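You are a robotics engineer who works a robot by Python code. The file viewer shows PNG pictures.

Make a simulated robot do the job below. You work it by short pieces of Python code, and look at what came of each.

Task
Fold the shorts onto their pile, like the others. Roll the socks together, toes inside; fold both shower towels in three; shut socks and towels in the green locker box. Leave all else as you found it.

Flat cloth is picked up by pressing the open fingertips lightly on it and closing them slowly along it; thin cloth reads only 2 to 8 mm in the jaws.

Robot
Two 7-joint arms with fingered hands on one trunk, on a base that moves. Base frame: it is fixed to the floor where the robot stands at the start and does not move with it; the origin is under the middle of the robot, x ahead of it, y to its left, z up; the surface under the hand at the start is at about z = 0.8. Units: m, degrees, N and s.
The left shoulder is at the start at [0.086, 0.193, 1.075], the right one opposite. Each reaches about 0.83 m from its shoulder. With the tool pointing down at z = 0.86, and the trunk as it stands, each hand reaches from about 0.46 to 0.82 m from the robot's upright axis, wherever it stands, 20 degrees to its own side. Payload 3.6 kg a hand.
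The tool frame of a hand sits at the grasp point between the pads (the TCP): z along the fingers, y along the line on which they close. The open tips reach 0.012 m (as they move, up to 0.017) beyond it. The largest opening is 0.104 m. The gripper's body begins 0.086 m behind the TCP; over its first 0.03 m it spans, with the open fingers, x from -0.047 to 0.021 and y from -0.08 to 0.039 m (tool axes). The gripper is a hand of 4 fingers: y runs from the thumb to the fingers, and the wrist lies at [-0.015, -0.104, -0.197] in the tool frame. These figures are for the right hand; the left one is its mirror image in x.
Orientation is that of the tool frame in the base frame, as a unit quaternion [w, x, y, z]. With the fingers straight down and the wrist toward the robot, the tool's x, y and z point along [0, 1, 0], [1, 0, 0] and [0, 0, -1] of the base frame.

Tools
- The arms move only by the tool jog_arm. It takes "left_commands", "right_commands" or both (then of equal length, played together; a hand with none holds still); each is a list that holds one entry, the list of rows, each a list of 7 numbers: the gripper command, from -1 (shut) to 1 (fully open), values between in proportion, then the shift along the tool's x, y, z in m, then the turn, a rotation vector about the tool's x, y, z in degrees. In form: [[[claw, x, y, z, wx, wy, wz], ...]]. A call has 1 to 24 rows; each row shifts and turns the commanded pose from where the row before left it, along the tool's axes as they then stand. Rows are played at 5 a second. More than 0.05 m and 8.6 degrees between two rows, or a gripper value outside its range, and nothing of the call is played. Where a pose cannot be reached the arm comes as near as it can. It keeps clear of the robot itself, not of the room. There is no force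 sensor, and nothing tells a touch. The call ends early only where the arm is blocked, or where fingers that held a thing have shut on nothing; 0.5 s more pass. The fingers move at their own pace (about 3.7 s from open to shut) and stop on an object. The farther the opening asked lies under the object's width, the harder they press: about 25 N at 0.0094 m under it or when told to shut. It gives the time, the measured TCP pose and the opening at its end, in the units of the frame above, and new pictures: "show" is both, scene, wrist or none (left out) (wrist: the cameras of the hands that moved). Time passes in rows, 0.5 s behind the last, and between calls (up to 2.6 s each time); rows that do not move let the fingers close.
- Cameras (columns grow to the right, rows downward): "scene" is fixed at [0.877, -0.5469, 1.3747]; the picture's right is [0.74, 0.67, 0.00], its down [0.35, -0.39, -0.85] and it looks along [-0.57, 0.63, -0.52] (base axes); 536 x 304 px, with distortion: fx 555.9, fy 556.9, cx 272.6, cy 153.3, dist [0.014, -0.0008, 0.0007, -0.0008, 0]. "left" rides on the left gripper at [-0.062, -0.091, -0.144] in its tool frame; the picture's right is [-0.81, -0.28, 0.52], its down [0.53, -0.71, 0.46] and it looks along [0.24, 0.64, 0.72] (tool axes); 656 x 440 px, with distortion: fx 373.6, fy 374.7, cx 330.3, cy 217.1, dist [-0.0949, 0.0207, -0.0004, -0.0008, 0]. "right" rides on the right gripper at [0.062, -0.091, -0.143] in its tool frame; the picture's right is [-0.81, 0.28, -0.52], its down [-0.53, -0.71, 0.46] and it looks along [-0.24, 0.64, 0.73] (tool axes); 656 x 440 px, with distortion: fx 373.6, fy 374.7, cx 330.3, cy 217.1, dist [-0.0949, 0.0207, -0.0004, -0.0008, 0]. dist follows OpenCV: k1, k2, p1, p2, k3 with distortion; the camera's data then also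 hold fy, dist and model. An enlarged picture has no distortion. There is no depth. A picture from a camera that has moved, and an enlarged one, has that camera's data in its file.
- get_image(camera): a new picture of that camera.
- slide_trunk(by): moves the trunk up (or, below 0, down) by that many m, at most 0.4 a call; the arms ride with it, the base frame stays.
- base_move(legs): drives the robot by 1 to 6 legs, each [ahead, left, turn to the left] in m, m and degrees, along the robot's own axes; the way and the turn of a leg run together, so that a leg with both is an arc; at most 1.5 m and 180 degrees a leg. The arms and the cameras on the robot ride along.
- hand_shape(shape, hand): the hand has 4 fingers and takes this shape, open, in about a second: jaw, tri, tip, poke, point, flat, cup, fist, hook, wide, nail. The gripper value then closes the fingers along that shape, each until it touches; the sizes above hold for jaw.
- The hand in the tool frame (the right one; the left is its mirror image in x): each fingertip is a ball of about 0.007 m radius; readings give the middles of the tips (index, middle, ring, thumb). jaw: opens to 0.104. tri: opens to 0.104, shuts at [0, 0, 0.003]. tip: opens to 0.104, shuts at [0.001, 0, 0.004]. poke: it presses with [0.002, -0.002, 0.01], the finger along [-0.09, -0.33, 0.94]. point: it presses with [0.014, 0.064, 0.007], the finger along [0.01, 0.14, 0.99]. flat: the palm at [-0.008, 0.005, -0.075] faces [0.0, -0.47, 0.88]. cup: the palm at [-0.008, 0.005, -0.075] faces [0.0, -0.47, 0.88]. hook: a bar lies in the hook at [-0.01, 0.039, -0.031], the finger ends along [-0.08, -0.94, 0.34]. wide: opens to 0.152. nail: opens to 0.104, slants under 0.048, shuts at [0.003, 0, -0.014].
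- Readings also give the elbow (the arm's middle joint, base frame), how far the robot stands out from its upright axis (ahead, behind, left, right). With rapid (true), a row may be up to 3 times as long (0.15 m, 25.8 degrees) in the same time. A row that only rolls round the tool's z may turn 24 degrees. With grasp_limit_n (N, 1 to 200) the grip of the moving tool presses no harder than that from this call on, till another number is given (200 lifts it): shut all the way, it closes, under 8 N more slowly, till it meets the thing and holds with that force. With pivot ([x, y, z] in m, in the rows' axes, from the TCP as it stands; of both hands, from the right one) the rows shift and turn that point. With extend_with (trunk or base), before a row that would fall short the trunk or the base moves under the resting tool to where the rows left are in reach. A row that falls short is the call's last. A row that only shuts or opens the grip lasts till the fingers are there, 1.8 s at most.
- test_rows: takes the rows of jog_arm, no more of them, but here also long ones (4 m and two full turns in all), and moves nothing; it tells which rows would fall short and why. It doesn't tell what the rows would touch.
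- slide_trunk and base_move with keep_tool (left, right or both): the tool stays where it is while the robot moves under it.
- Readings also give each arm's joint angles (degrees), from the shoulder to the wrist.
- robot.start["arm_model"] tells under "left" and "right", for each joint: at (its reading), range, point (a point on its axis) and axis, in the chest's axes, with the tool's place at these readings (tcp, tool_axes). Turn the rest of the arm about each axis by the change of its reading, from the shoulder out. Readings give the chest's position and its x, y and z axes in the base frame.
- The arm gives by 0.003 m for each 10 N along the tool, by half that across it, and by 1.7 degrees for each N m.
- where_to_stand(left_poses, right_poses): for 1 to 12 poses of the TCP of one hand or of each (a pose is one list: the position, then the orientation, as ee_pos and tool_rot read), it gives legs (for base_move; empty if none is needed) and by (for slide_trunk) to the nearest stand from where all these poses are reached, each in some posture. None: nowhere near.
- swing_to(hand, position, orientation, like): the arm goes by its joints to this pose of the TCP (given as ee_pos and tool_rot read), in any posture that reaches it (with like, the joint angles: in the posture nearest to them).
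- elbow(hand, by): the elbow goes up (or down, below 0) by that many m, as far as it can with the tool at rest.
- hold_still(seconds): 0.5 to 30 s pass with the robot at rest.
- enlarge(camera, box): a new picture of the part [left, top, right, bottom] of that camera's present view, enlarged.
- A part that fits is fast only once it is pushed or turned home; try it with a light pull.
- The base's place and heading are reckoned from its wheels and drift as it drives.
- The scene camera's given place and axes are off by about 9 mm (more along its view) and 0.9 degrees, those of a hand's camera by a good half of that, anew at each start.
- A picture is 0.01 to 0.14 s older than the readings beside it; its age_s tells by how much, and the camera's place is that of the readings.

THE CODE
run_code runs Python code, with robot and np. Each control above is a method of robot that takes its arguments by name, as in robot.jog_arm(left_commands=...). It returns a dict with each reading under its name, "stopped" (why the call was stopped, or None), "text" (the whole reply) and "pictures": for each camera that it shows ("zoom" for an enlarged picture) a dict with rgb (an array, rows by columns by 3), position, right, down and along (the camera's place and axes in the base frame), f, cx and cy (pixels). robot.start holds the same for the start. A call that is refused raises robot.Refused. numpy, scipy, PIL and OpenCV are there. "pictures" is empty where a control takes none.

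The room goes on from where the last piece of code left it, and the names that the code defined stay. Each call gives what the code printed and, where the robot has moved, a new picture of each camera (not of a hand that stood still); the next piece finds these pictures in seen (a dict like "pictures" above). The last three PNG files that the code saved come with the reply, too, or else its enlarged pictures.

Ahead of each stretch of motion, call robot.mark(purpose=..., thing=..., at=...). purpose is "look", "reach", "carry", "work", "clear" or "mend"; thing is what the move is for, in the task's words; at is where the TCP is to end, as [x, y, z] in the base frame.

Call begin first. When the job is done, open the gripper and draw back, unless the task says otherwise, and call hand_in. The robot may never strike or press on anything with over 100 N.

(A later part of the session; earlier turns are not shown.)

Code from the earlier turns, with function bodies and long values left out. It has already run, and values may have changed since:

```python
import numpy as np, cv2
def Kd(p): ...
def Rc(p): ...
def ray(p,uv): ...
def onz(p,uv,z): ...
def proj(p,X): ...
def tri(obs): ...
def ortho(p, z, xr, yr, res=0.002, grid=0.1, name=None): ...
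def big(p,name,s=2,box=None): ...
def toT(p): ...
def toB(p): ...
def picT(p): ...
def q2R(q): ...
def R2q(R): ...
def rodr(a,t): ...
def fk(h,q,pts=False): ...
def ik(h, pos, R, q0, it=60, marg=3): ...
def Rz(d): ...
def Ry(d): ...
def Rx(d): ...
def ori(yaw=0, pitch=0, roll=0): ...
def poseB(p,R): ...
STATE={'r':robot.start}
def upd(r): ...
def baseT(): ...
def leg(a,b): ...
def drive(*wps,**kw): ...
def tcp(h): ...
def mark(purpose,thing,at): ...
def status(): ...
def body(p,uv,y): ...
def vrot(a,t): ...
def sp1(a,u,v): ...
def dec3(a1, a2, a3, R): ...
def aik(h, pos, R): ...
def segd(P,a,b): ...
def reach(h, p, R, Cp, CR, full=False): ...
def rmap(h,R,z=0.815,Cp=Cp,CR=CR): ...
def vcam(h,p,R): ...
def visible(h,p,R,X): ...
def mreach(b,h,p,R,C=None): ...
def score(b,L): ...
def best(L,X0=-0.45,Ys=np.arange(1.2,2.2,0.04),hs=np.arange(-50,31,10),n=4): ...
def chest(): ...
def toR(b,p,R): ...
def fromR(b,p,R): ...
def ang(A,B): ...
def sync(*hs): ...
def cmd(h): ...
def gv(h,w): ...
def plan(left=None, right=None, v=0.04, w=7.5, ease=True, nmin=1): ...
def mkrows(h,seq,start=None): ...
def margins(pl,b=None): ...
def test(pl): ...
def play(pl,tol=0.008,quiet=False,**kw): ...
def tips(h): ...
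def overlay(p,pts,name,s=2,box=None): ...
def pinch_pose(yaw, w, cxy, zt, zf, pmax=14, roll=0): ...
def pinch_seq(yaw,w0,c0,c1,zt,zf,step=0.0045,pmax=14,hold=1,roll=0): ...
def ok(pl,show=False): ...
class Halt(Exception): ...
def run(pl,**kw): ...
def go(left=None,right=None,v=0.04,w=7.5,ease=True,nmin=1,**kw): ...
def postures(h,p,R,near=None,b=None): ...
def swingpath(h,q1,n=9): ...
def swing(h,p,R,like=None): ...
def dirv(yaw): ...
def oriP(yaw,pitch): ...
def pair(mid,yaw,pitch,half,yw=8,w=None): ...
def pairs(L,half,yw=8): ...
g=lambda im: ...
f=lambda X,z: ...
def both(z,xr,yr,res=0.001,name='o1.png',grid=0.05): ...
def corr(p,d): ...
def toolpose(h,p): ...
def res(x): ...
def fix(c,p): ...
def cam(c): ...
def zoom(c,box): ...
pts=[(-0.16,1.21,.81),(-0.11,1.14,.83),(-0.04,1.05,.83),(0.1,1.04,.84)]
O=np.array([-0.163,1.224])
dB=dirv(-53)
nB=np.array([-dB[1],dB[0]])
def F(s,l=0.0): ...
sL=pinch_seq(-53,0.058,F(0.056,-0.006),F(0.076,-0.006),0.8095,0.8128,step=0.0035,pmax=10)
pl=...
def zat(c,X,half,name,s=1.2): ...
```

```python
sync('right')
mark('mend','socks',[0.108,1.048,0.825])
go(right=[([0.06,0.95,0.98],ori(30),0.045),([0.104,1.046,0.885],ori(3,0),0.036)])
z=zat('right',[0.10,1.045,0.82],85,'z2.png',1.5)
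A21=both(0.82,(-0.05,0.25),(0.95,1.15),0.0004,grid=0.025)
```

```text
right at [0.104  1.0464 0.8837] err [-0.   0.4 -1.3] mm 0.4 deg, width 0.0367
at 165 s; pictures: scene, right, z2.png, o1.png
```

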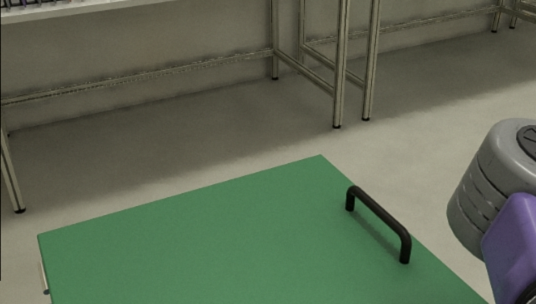

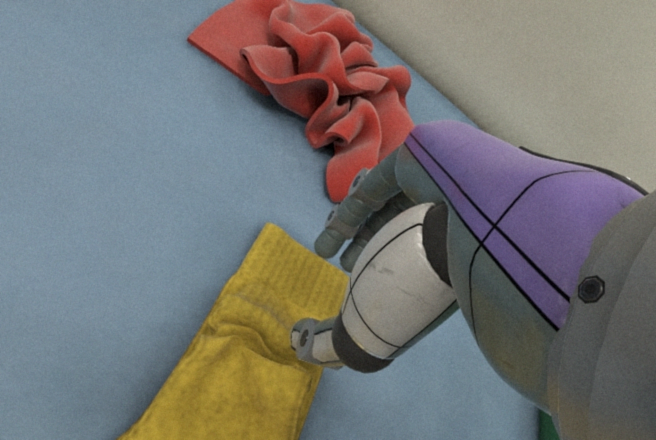

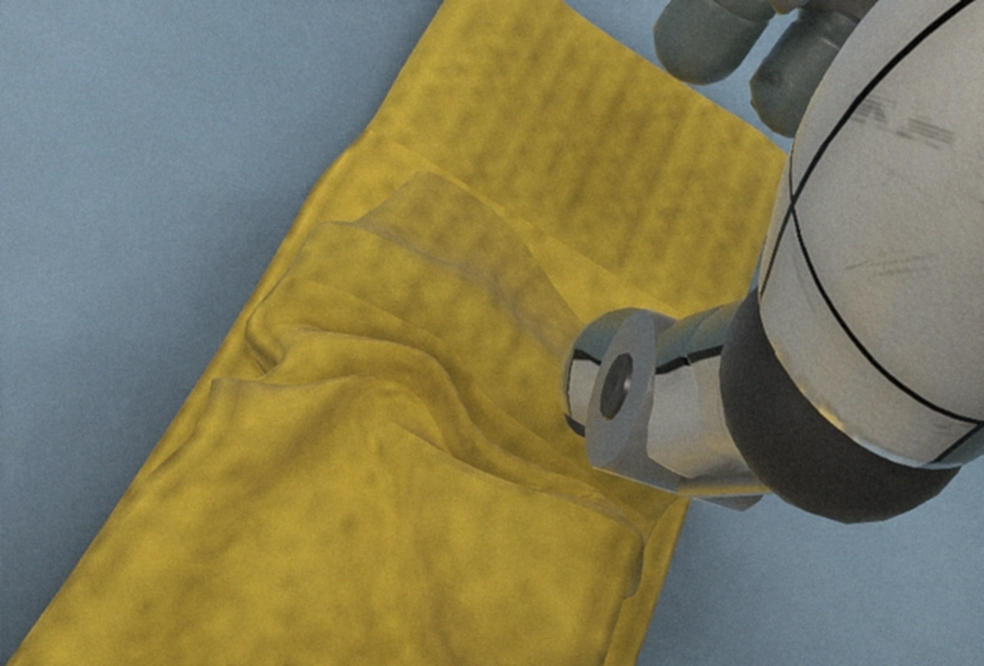

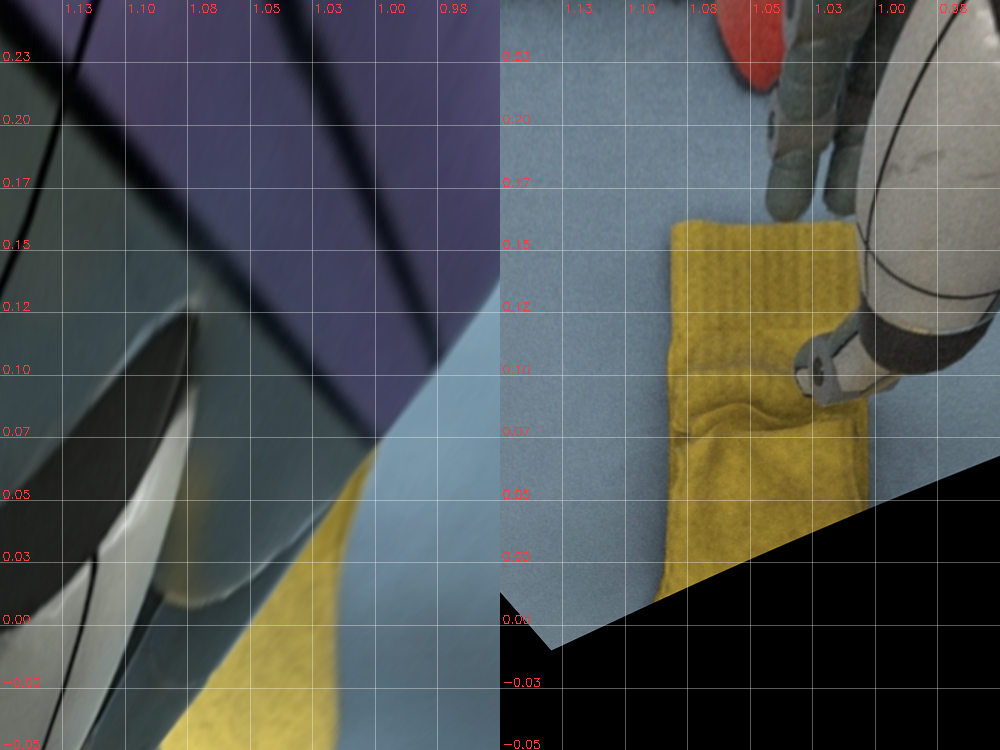

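```python
sync('right')
sR=pinch_seq(1,0.032,(0.108,1.050),(0.106,1.050),0.8155,0.8135,step=0.004,pmax=6)
go(right=[(sR[0][0]+[0,0,0.025],sR[0][1],0.032),sR[0]],v=[0.025,0.01]); print(tips('right'))
run({'right':sR[1:]}); print(tips('right'))
z=zat('right',[0.10,1.05,0.82],85,'z2.png',1.5)
```

```text
right at [0.108  1.0496 0.8181] err [-0.  -0.5  0. ] mm 0.5 deg, width 0.0331
[[0.1308 1.0568 0.8139]
 [0.1311 1.0396 0.8137]
 [0.1327 1.0224 0.8178]
 [0.0837 1.0487 0.8153]]
right at [0.1069 1.0495 0.8182] err [ 0.8 -0.5  0.1] mm 0.2 deg, width 0.0043
[[0.1134 1.0599 0.8153]
 [0.1147 1.0382 0.8146]
 [0.1126 1.0216 0.8167]
 [0.1066 1.0483 0.8202]]
at 170 s; pictures: scene, right, z2.png
```

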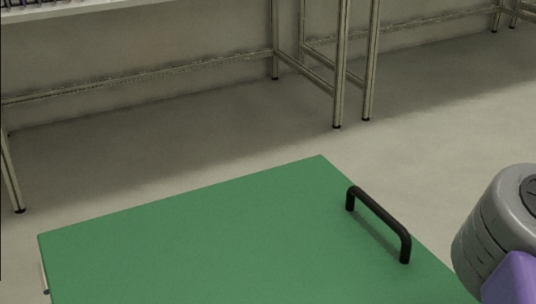

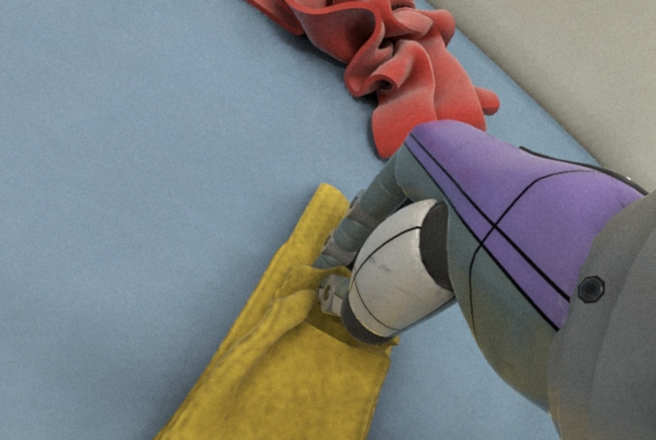

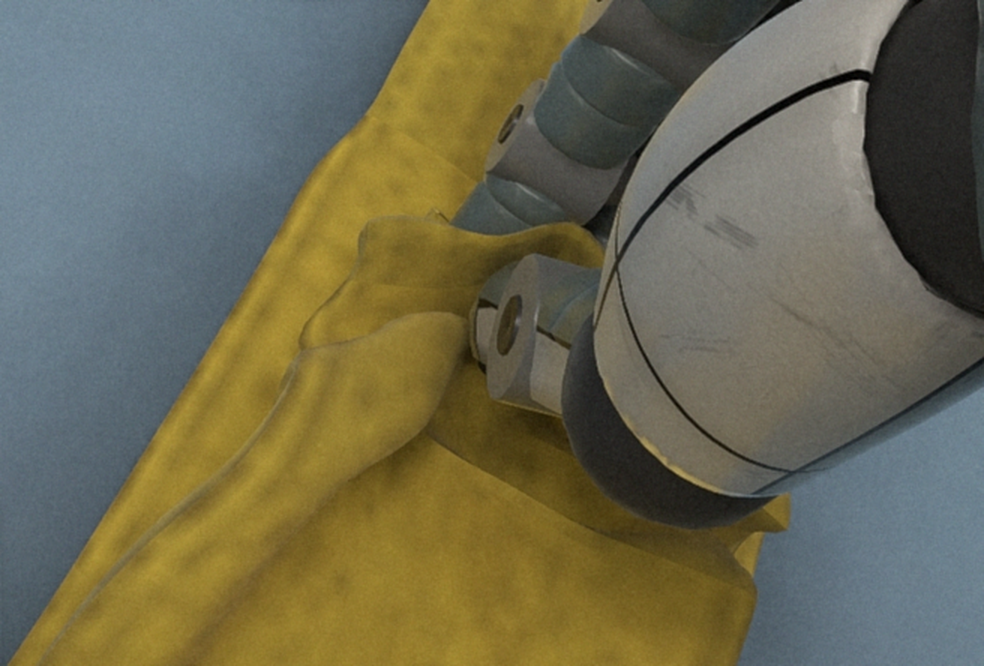

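```python
sync('right')
go(right=[([0.116,1.049,0.838],ori(1,6)),([0.150,1.046,0.836],ori(1,15))],v=0.01)
z=zat('right',[0.13,1.05,0.82],120,'z2.png',1.5)
```

```text
right at [0.1498 1.0459 0.8359] err [-0.2 -0.1 -0.1] mm 0.3 deg, width 0.0016
at 172 s; pictures: scene, right, z2.png
```

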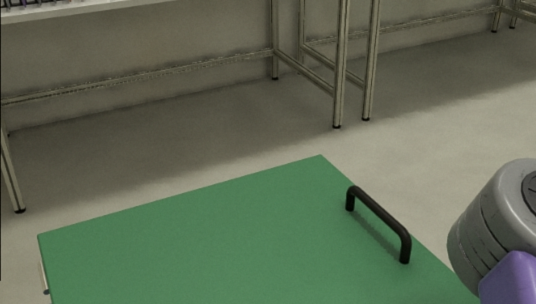

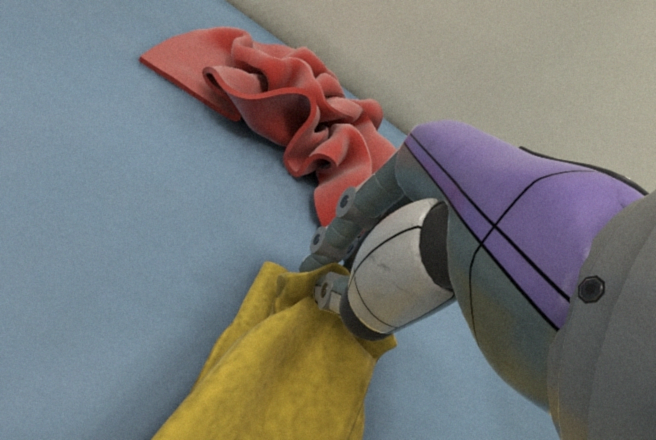

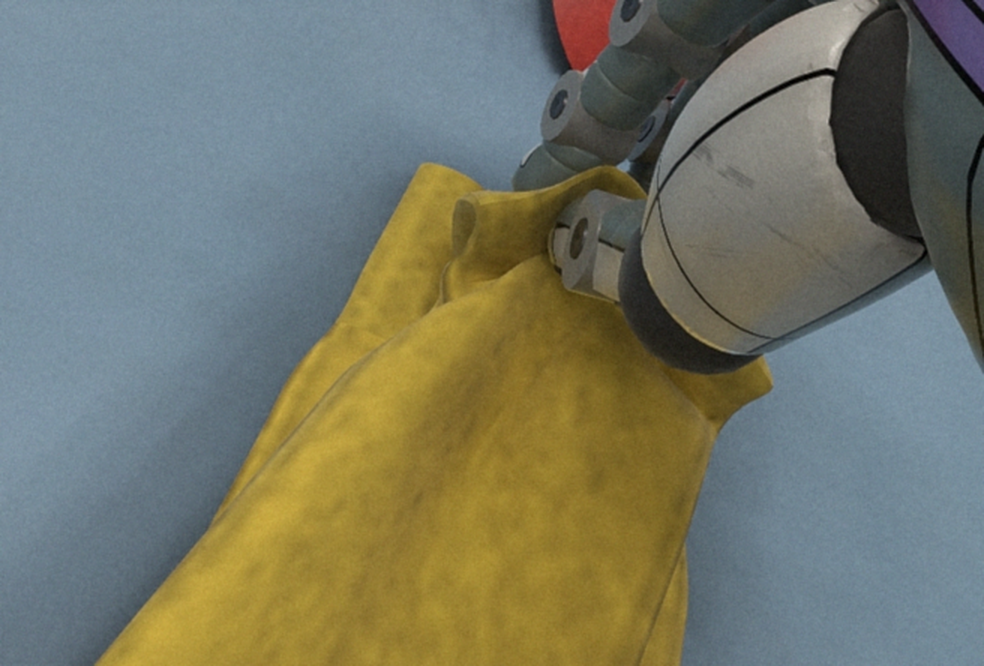

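```python
sync('right')
uR=pinch_seq(1,0.034,(0.162,1.045),(0.148,1.045),0.8150,0.8140,step=0.0045,pmax=8,hold=0)[::-1]
mark('clear','socks',[-0.02,0.765,1.04])
go(right=[(uR[0][0],uR[0][1],0.0)],v=0.01,quiet=True)
run({'right':uR[1:]},quiet=True)
go(right=[(uR[-1][0]+[0.002,0,0.05],None,0.04),([0.10,0.96,0.99],ori(35),0.05),([-0.02,0.765,1.04],ori(62),0.06)])
z=zat('right',[0.11,1.04,0.81],50,'z2.png',1.5)
```

```text
right at [-0.0207  0.7662  1.041 ] err [-0.7  1.2  1. ] mm 0.2 deg, width 0.0593
at 179 s; pictures: scene, right, z2.png
```

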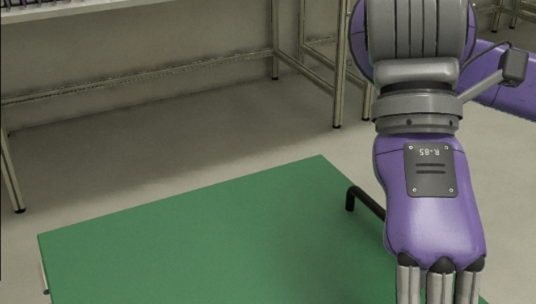

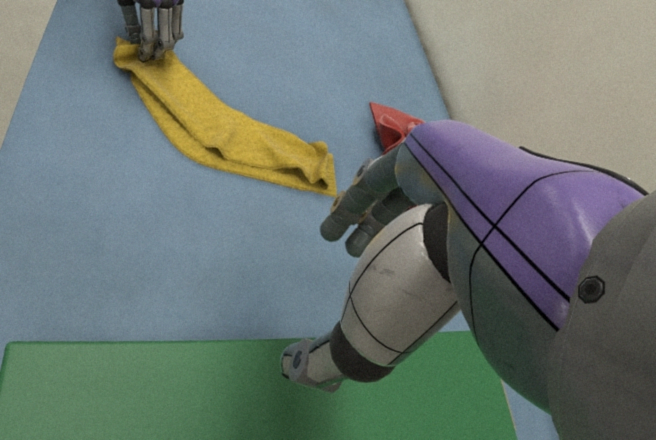

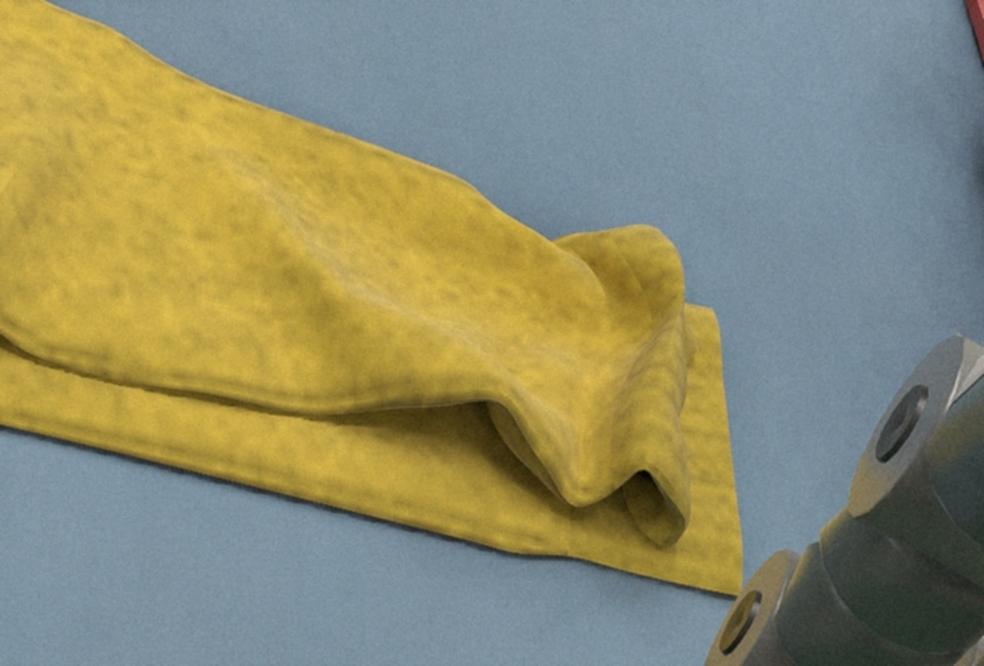

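```python
sync('left')
def P3(s,z,l=-0.006): return np.r_[F(s,l),z]
mark('work','socks',P3(0.115,0.83))
go(left=[(P3(0.082,0.832),ori(-53,-5)),(P3(0.100,0.842),ori(-53,-28))],v=0.012,w=6)
def looks(X,half=50):
    big(zoom('left',[230,170,490,430]),'z1.png',1.3); return zat('right',X,half,'z2.png',1.4)
z=looks(P3(0.09,0.82),45)
```

```text
left at [-0.1077  1.1408  0.8423] err [-0.1  0.2  0.3] mm 0.3 deg, width 0.007
at 182 s; pictures: scene, left, z1.png, z2.png
```

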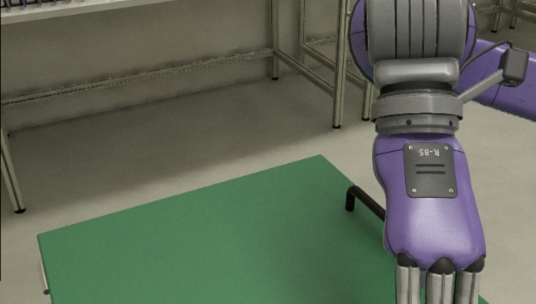

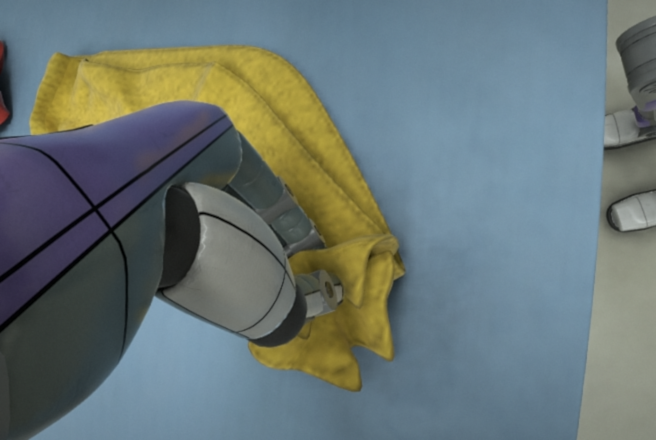

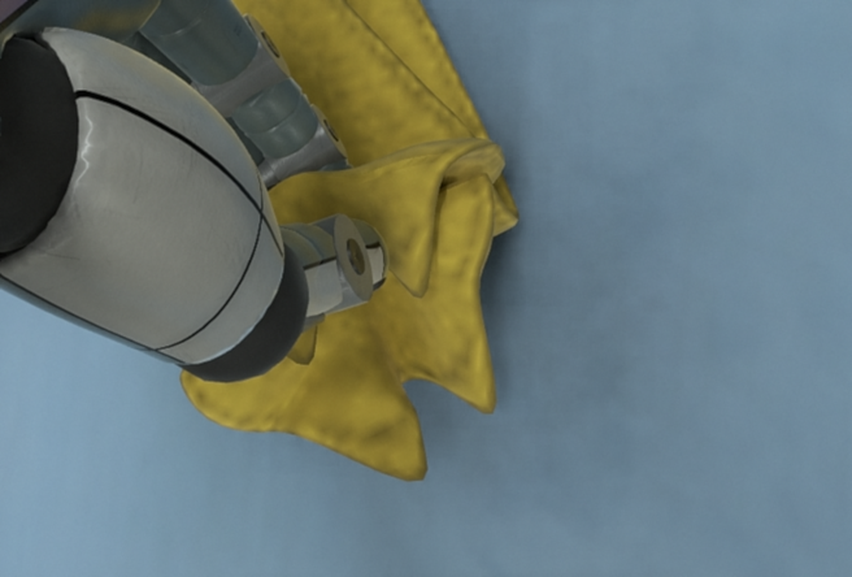

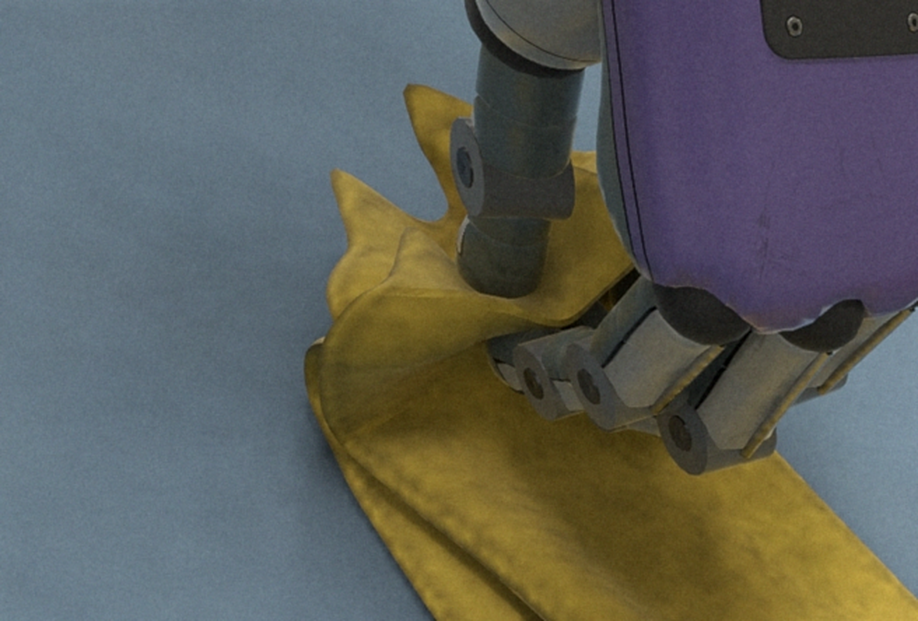

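```python
sync('left')
go(left=[(P3(0.122,0.836),ori(-53,-48))],v=0.012,w=6); print(tips('left'))
zat('right',P3(0.11,0.82),45,'z0.png',1.2)
go(left=[(P3(0.125,0.840),ori(-53,-48),0.018),(P3(0.150,0.868),ori(-53,-42),0.03),(P3(0.135,0.895),ori(-53,-10),0.06)],v=0.02)
z=looks(P3(0.11,0.82),45)
```

```text
left at [-0.0942  1.1225  0.8356] err [ 0.2 -0.5 -0.4] mm 0.4 deg, width 0.0066
[[-0.0916  1.1173  0.823 ]
 [-0.083   1.1253  0.826 ]
 [-0.0691  1.1361  0.8307]
 [-0.0958  1.1235  0.8366]]
left at [-0.0861  1.1128  0.8949] err [ 0.5  0.2 -0.1] mm 0.4 deg, width 0.0577
at 187 s; pictures: scene, left, z0.png, z1.png, z2.png
```

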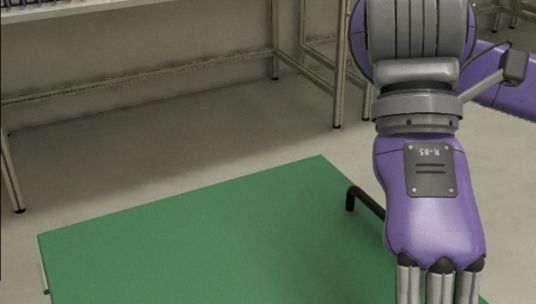

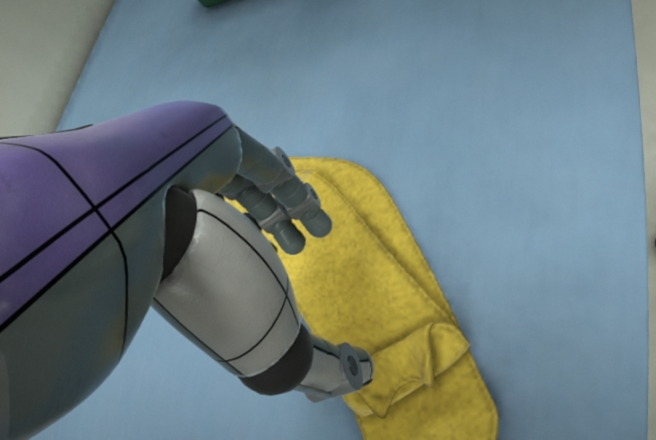

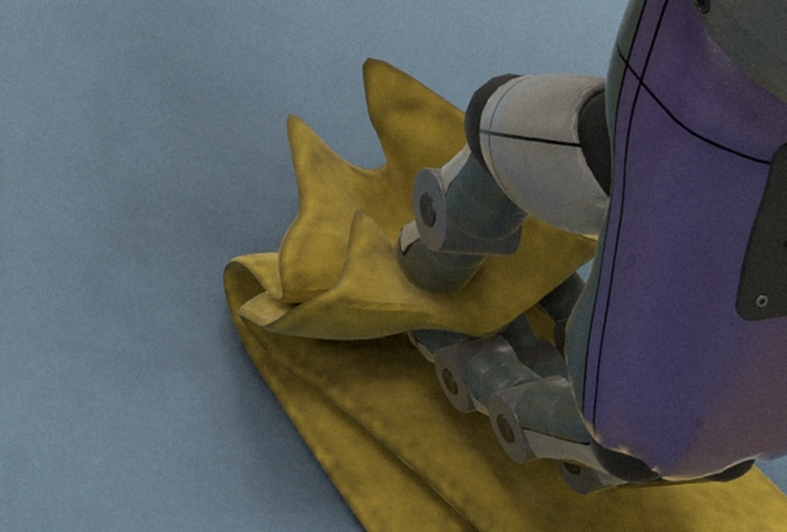

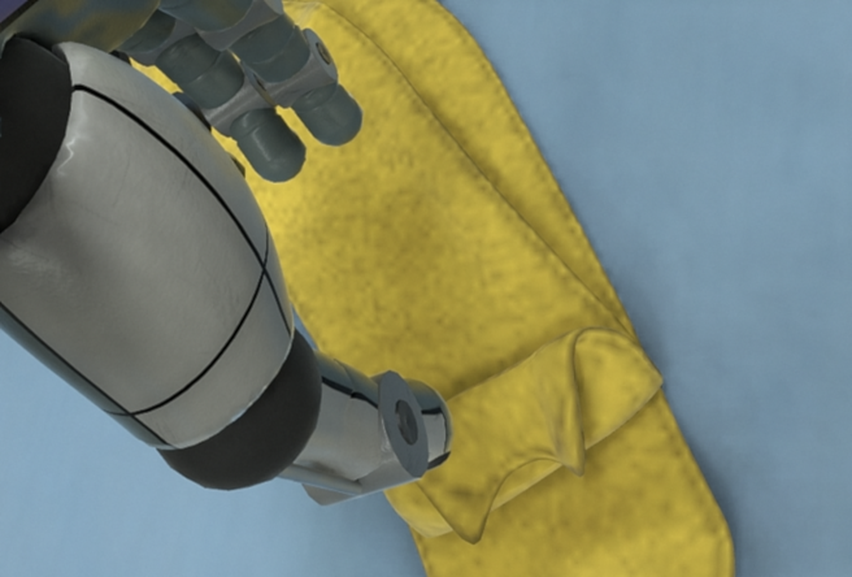

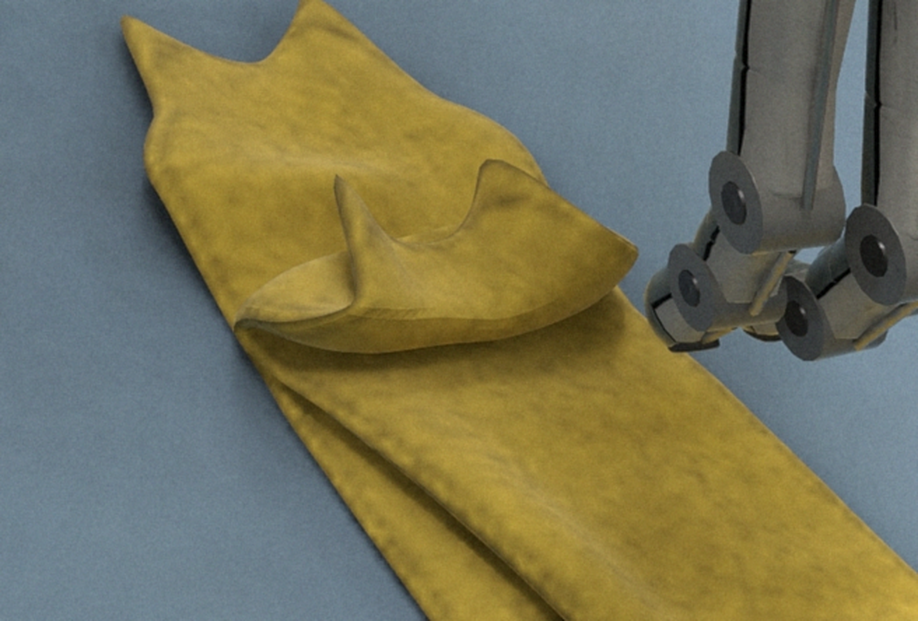

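```python
def sl(p): p=np.asarray(p); return np.round([(p[:2]-O)@dB,(p[:2]-O)@nB,p[2]],4)
zr_=zat('right',P3(0.08,0.81),55,'z2.png',1.5); zl_=zoom('left',[300,280,520,440]); big(zl_,'z1.png',1.5)
A22=both(0.807,(-0.25,0.1),(0.95,1.3),0.0006)
print(STATE['r']['time_s'])
```

```text
186.9
at 187 s; pictures: z2.png, z1.png, o1.png
```

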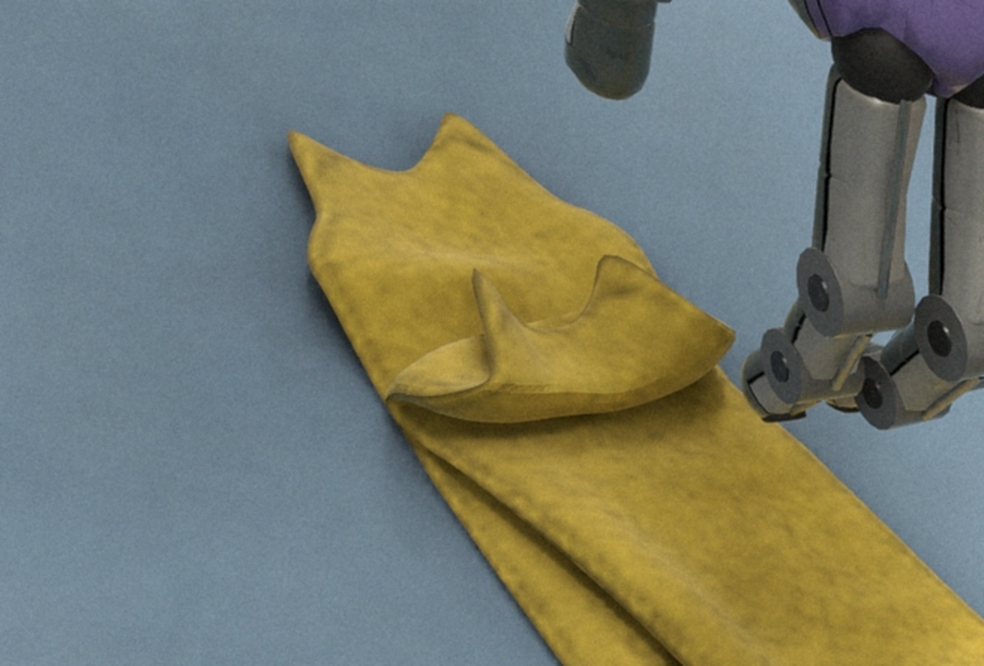

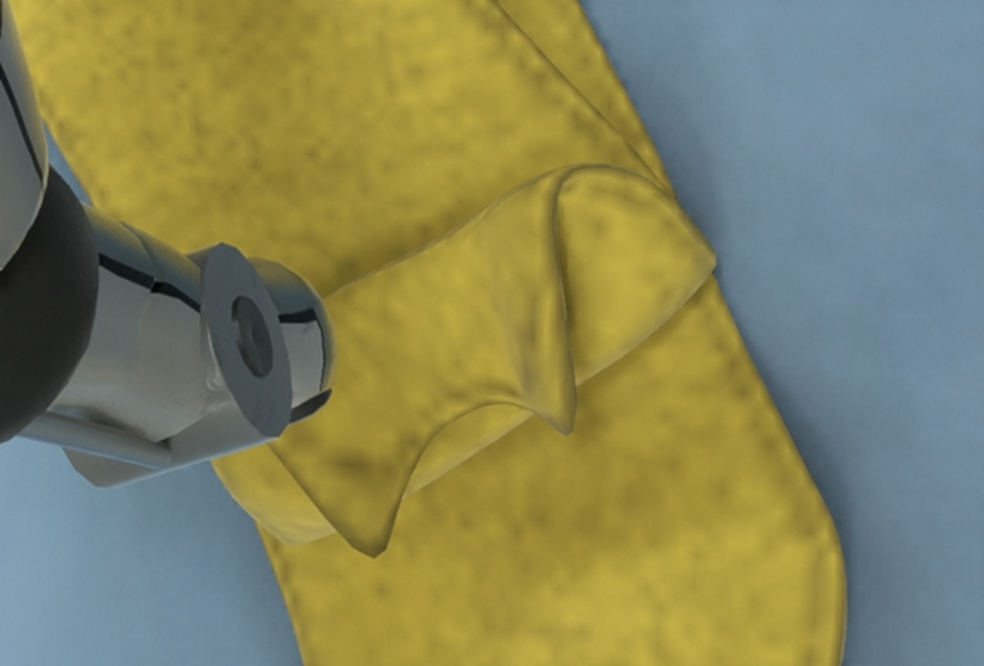

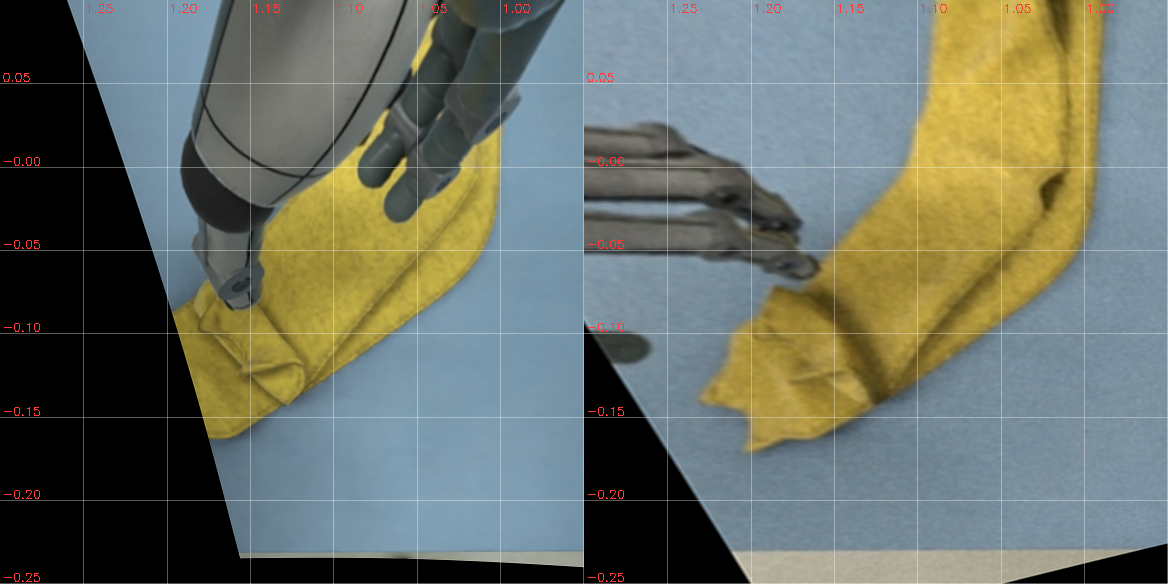

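```python
for n,a,b in (('spike R',(568,433),(476,269)),('spike L',(375,555),(608,256)),('rear fold R',(715,265),(392,397)),('apex R',(562,172),(492,388))):
    X,e=tri([(zl_,np.array(a)/1.5),(zr_,np.array(b)/1.5)]); print(n,sl(X),np.round(e,4))
for n,b in (('B spike R',(291,132)),('B spike L',(450,114)),('B notch',(400,170)),('B corner R',(310,260)),('B corner L',(600,215))): print(n,sl(onz(zr_,np.array(b)/1.5,0.807)))
print('rear fold',[sl(onz(zl_,np.array(a)/1.5,0.814)) for a in ((715,265),(575,388),(405,497),(295,542))])
print('apex',[sl(onz(zr_,np.array(a)/1.5,0.822)) for a in ((480,420),(600,412),(732,335))])
```

```text
spike R [ 0.0762 -0.0144  0.8257] [0.0001 0.0001]
spike L [0.073  0.0208 0.8226] [0.0003 0.0003]
rear fold R [ 0.0891 -0.0406  0.8043] [0.0008 0.0008]
apex R [ 0.1077 -0.0302  0.8238] [0.0006 0.0006]
B spike R [ 0.0126 -0.0194  0.807 ]
B spike L [0.009  0.0215 0.807 ]
B notch [ 0.026  -0.0011  0.807 ]
B corner R [ 0.0509 -0.0367  0.807 ]
B corner L [0.0445 0.0398 0.807 ]
rear fold [array([ 0.0879, -0.0424,  0.814 ]), array([ 0.0815, -0.0155,  0.814 ]), array([0.0783, 0.0157, 0.814 ]), array([0.0793, 0.0353, 0.814 ])]
apex [array([ 0.1144, -0.0362,  0.822 ]), array([ 0.1171, -0.0088,  0.822 ]), array([0.1003, 0.0375, 0.822 ])]
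at 187 s; pictures: none, as the robot has not moved
```

```python
sync('left')
def two(yaw,T,Fi,roll=0):
    # pose from the places of the thumb-tip middle T and the finger-tip middle Fi
    T=np.array(T,float);Fi=np.array(Fi,float); v=Fi-T; d=np.linalg.norm(v)
    pitch=np.degrees(np.arctan2(v[2],v[:2]@dirv(yaw))+0.0012/d)
    R=ori(yaw,pitch,roll); return (T+Fi)/2-R@np.array([0,0,0.0036]),R,float(np.clip(d-0.014,0,0.104))
Fg=P3(0.161,0.8128,0.0)
a=two(-53,P3(0.098,0.8225,0.0),Fg); b_=two(-53,P3(0.075,0.8185,0.0),Fg); c=two(-53,P3(0.044,0.8135,0.0),Fg)
mark('mend','socks',c[0])
go(left=[(a[0]+[0,0,0.02],a[1],a[2]),a],v=[0.025,0.01]); print(tips('left'))
go(left=[b_,c],ease=False,nmin=13); print(tips('left'))
z=looks(P3(0.08,0.81),50)
```

```text
left at [-0.0851  1.1206  0.8208] err [-0.3  0.4 -0.4] mm 0.5 deg, width 0.0491
[[-0.0714  1.0925  0.8126]
 [-0.0579  1.1022  0.8121]
 [-0.0425  1.1113  0.8141]
 [-0.1054  1.1466  0.8223]]
left at [-0.1017  1.1426  0.8168] err [-0.4  0.5  0.1] mm 0.4 deg, width 0.1034
[[-0.0712  1.0928  0.8148]
 [-0.0573  1.1024  0.8134]
 [-0.0438  1.1118  0.8168]
 [-0.138   1.1892  0.8135]]
at 191 s; pictures: scene, left, z1.png, z2.png
```

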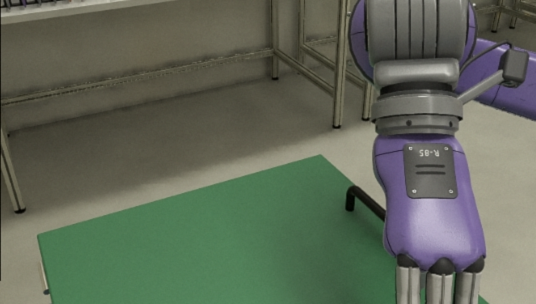

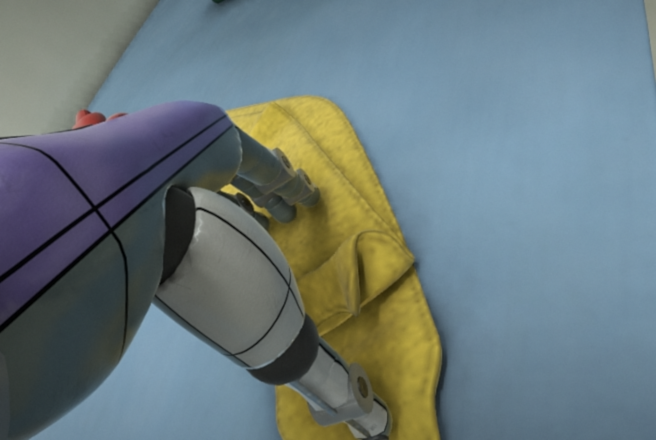

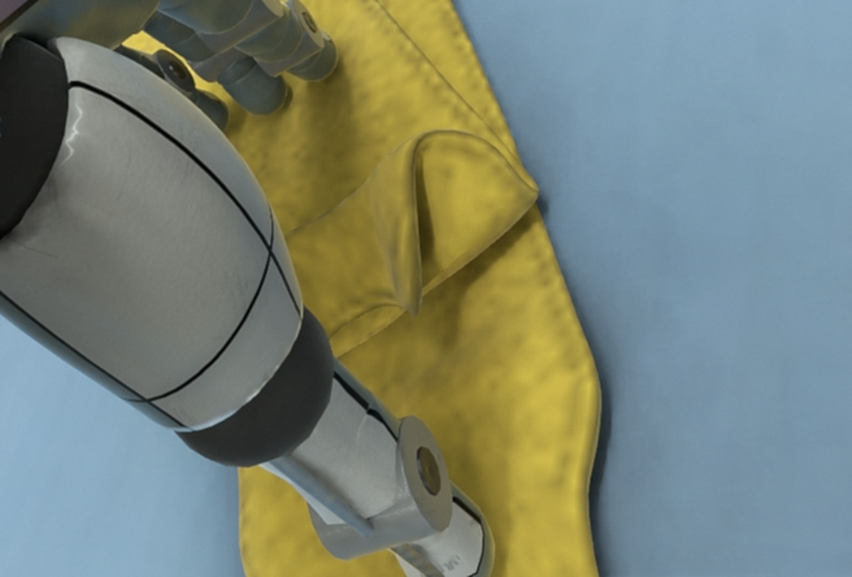

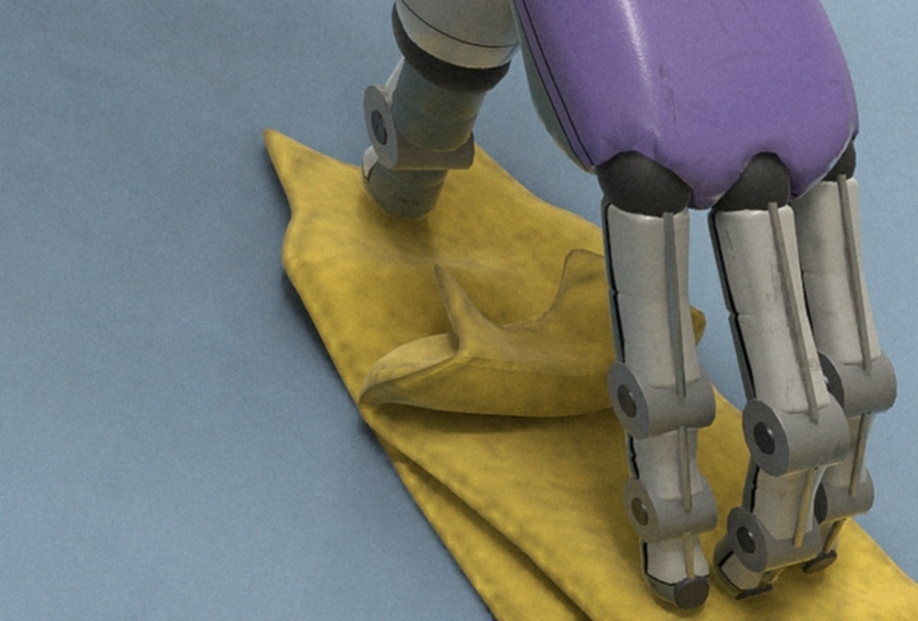

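```python
sync('left')
Fg=P3(0.161,0.8105,0.0)
up=two(-53,P3(0.06,0.84,0.0),P3(0.161,0.818,0)); a0=two(-53,P3(0.099,0.836,0.0),P3(0.161,0.817,0))
a=two(-53,P3(0.099,0.8135,0.0),Fg); b_=two(-53,P3(0.075,0.812,0.0),Fg); c=two(-53,P3(0.044,0.8095,0.0),Fg)
go(left=[up,a0,a],v=[0.02,0.02,0.008]); print(tips('left'))
zat('right',P3(0.08,0.81),50,'z0.png',1.2)
go(left=[b_,c],ease=False,nmin=15); print(tips('left'))
z=looks(P3(0.08,0.81),50)
```

```text
left at [-0.0846  1.1198  0.8165] err [ 0.1 -0.3  0.9] mm 0.2 deg, width 0.041
[[-0.073   1.096   0.8116]
 [-0.0604  1.1053  0.813 ]
 [-0.0485  1.1167  0.8159]
 [-0.0996  1.1396  0.8156]]
left at [-0.1011  1.1411  0.814 ] err [ 0.3 -1.1  0.4] mm 0.3 deg, width 0.0971
[[-0.0702  1.0906  0.8119]
 [-0.0548  1.0985  0.8112]
 [-0.0435  1.1108  0.8143]
 [-0.1367  1.1883  0.8107]]
at 199 s; pictures: scene, left, z0.png, z1.png, z2.png
```

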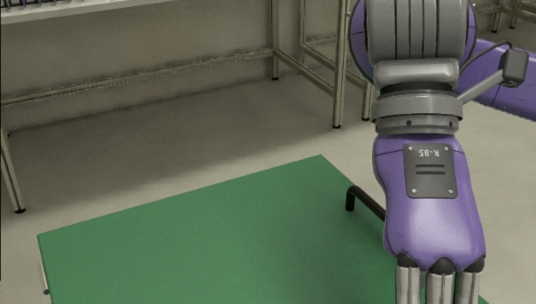

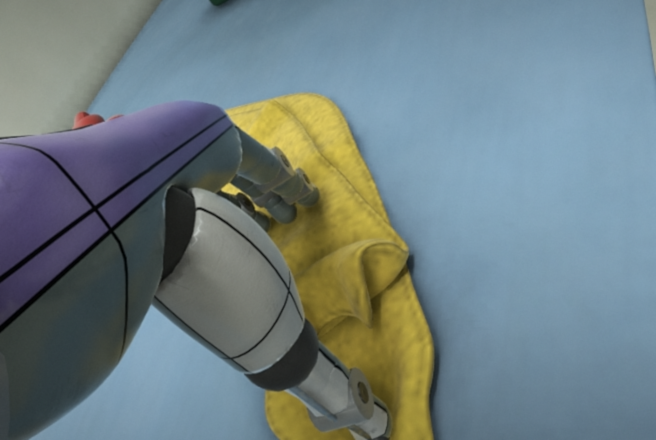

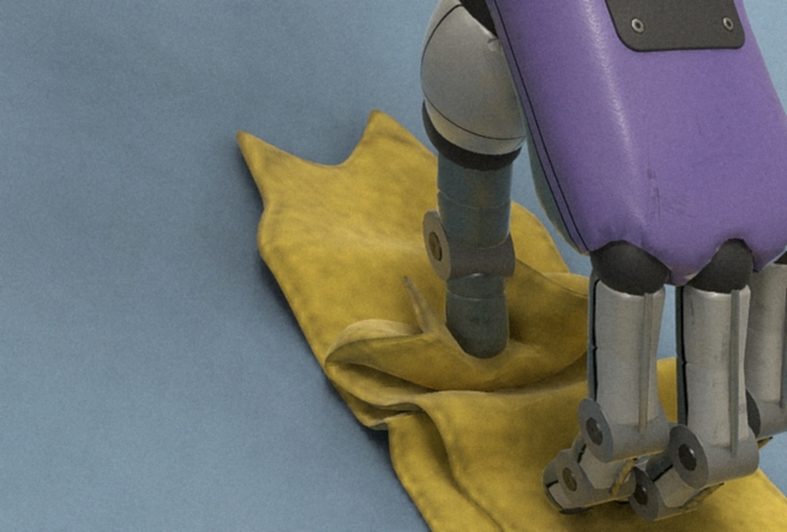

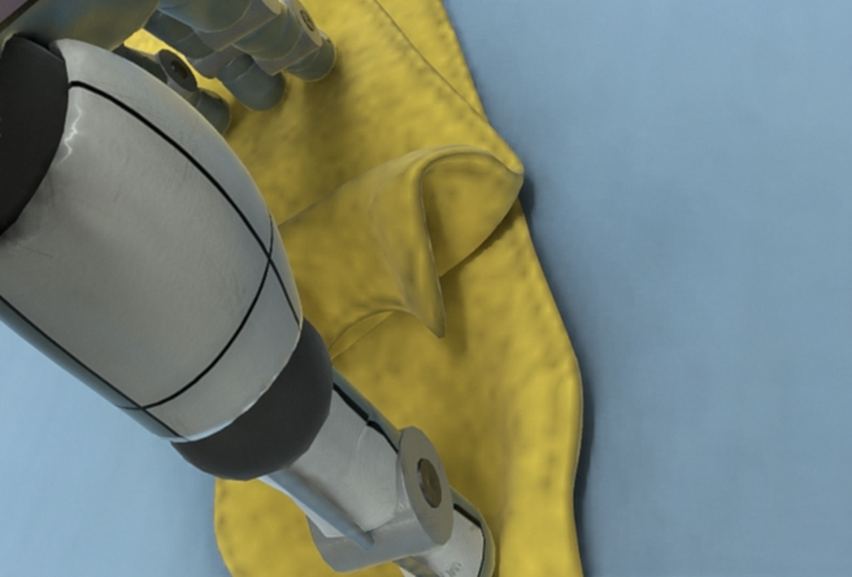

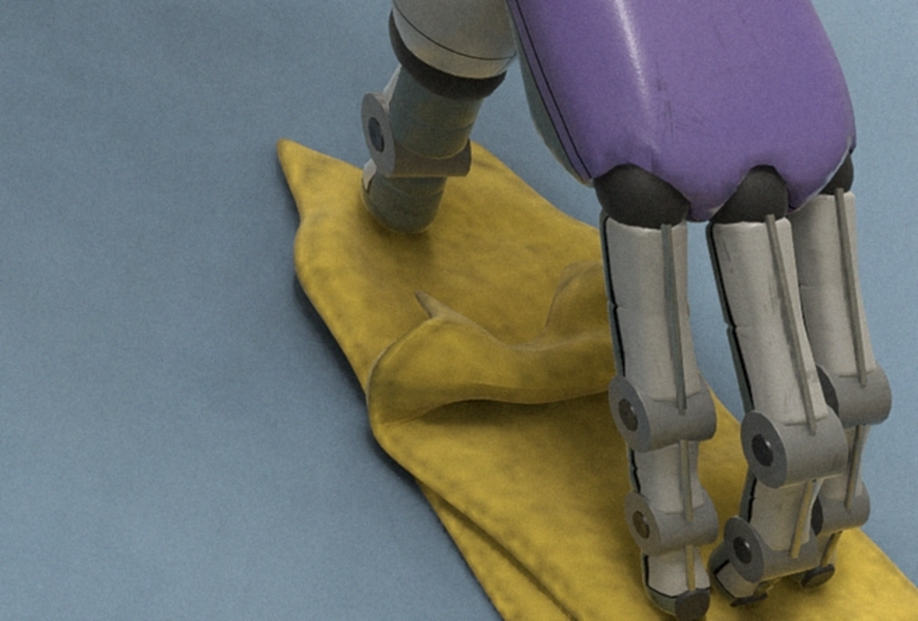

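```python
sync('left')
p,R=cmd('left')
mark('work','socks',p+[-0.106,0,0])
go(left=[(p+[-0.004,0,-0.0012],),(p+[-0.045,0,-0.0012],)],v=0.008); print(tips('left'))
z=looks(P3(0.08,0.81)+[-0.045,0,0],70)
```

```text
left at [-0.1458  1.1411  0.8134] err [0.3 0.  0.6] mm 0.3 deg, width 0.0963
[[-0.1148  1.0907  0.8116]
 [-0.102   1.1007  0.8105]
 [-0.0882  1.1109  0.8139]
 [-0.1814  1.1882  0.8099]]
at 202 s; pictures: scene, left, z1.png, z2.png
```

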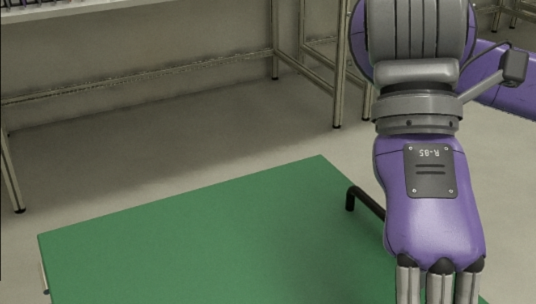

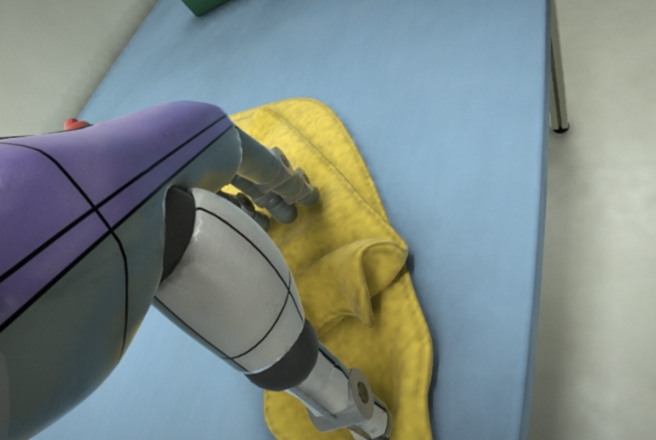

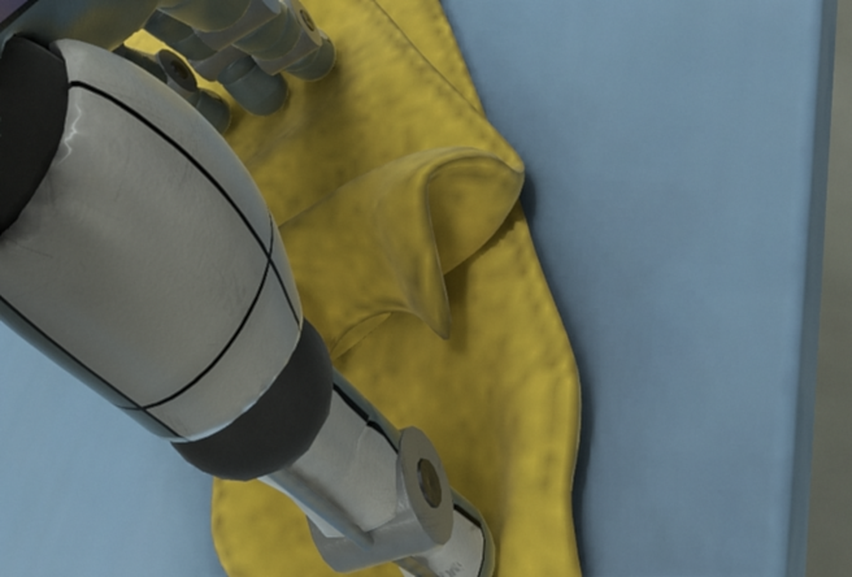

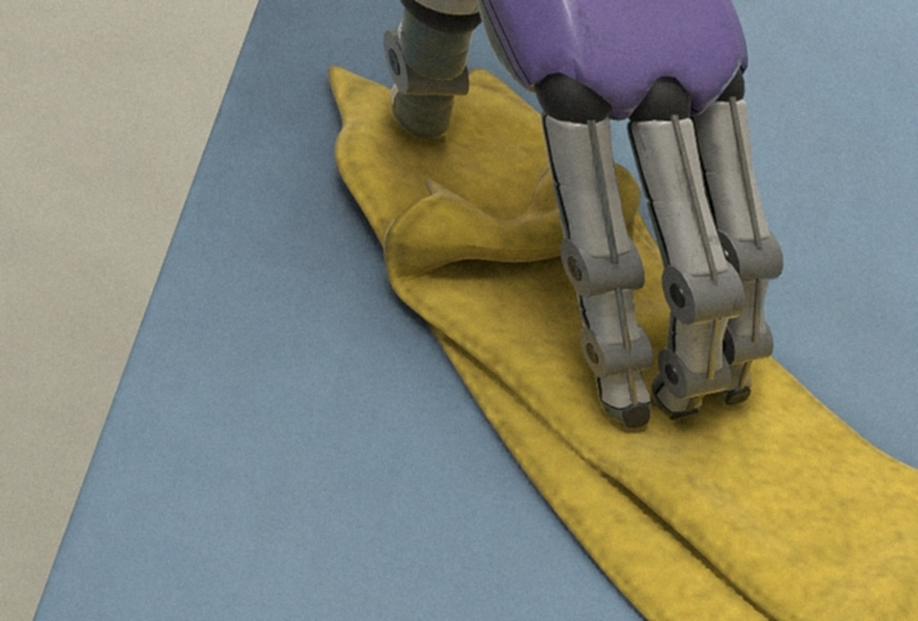

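```python
p,R=cmd('left')
go(left=[(p+[-0.059,0,0.0],)],v=0.009); print(tips('left'))
O=O+np.array([-0.104,0.0]); sync('left')
p,R=cmd('left')
go(left=[(p+[0,0,0.025],None,0.09),(P3(0.035,0.875),ori(-53,15),0.05)],v=0.025)
zr_=zat('right',P3(0.06,0.81),55,'z2.png',1.5); zl_=zoom('left',[250,200,520,440]); big(zl_,'z1.png',1.4)
A23=both(0.805,(-0.32,0.1),(0.95,1.3),0.0006)
```

```text
left at [-0.2042  1.1409  0.8136] err [ 0.8 -0.2  0.8] mm 0.3 deg, width 0.0963
[[-0.1733  1.0905  0.8119]
 [-0.1605  1.1015  0.8106]
 [-0.1467  1.1107  0.8142]
 [-0.2399  1.188   0.81  ]]
left at [-0.2506  1.1931  0.8747] err [ 0.2  0.6 -0.3] mm 0.2 deg, width 0.0484
at 209 s; pictures: scene, left, z2.png, z1.png, o1.png
```

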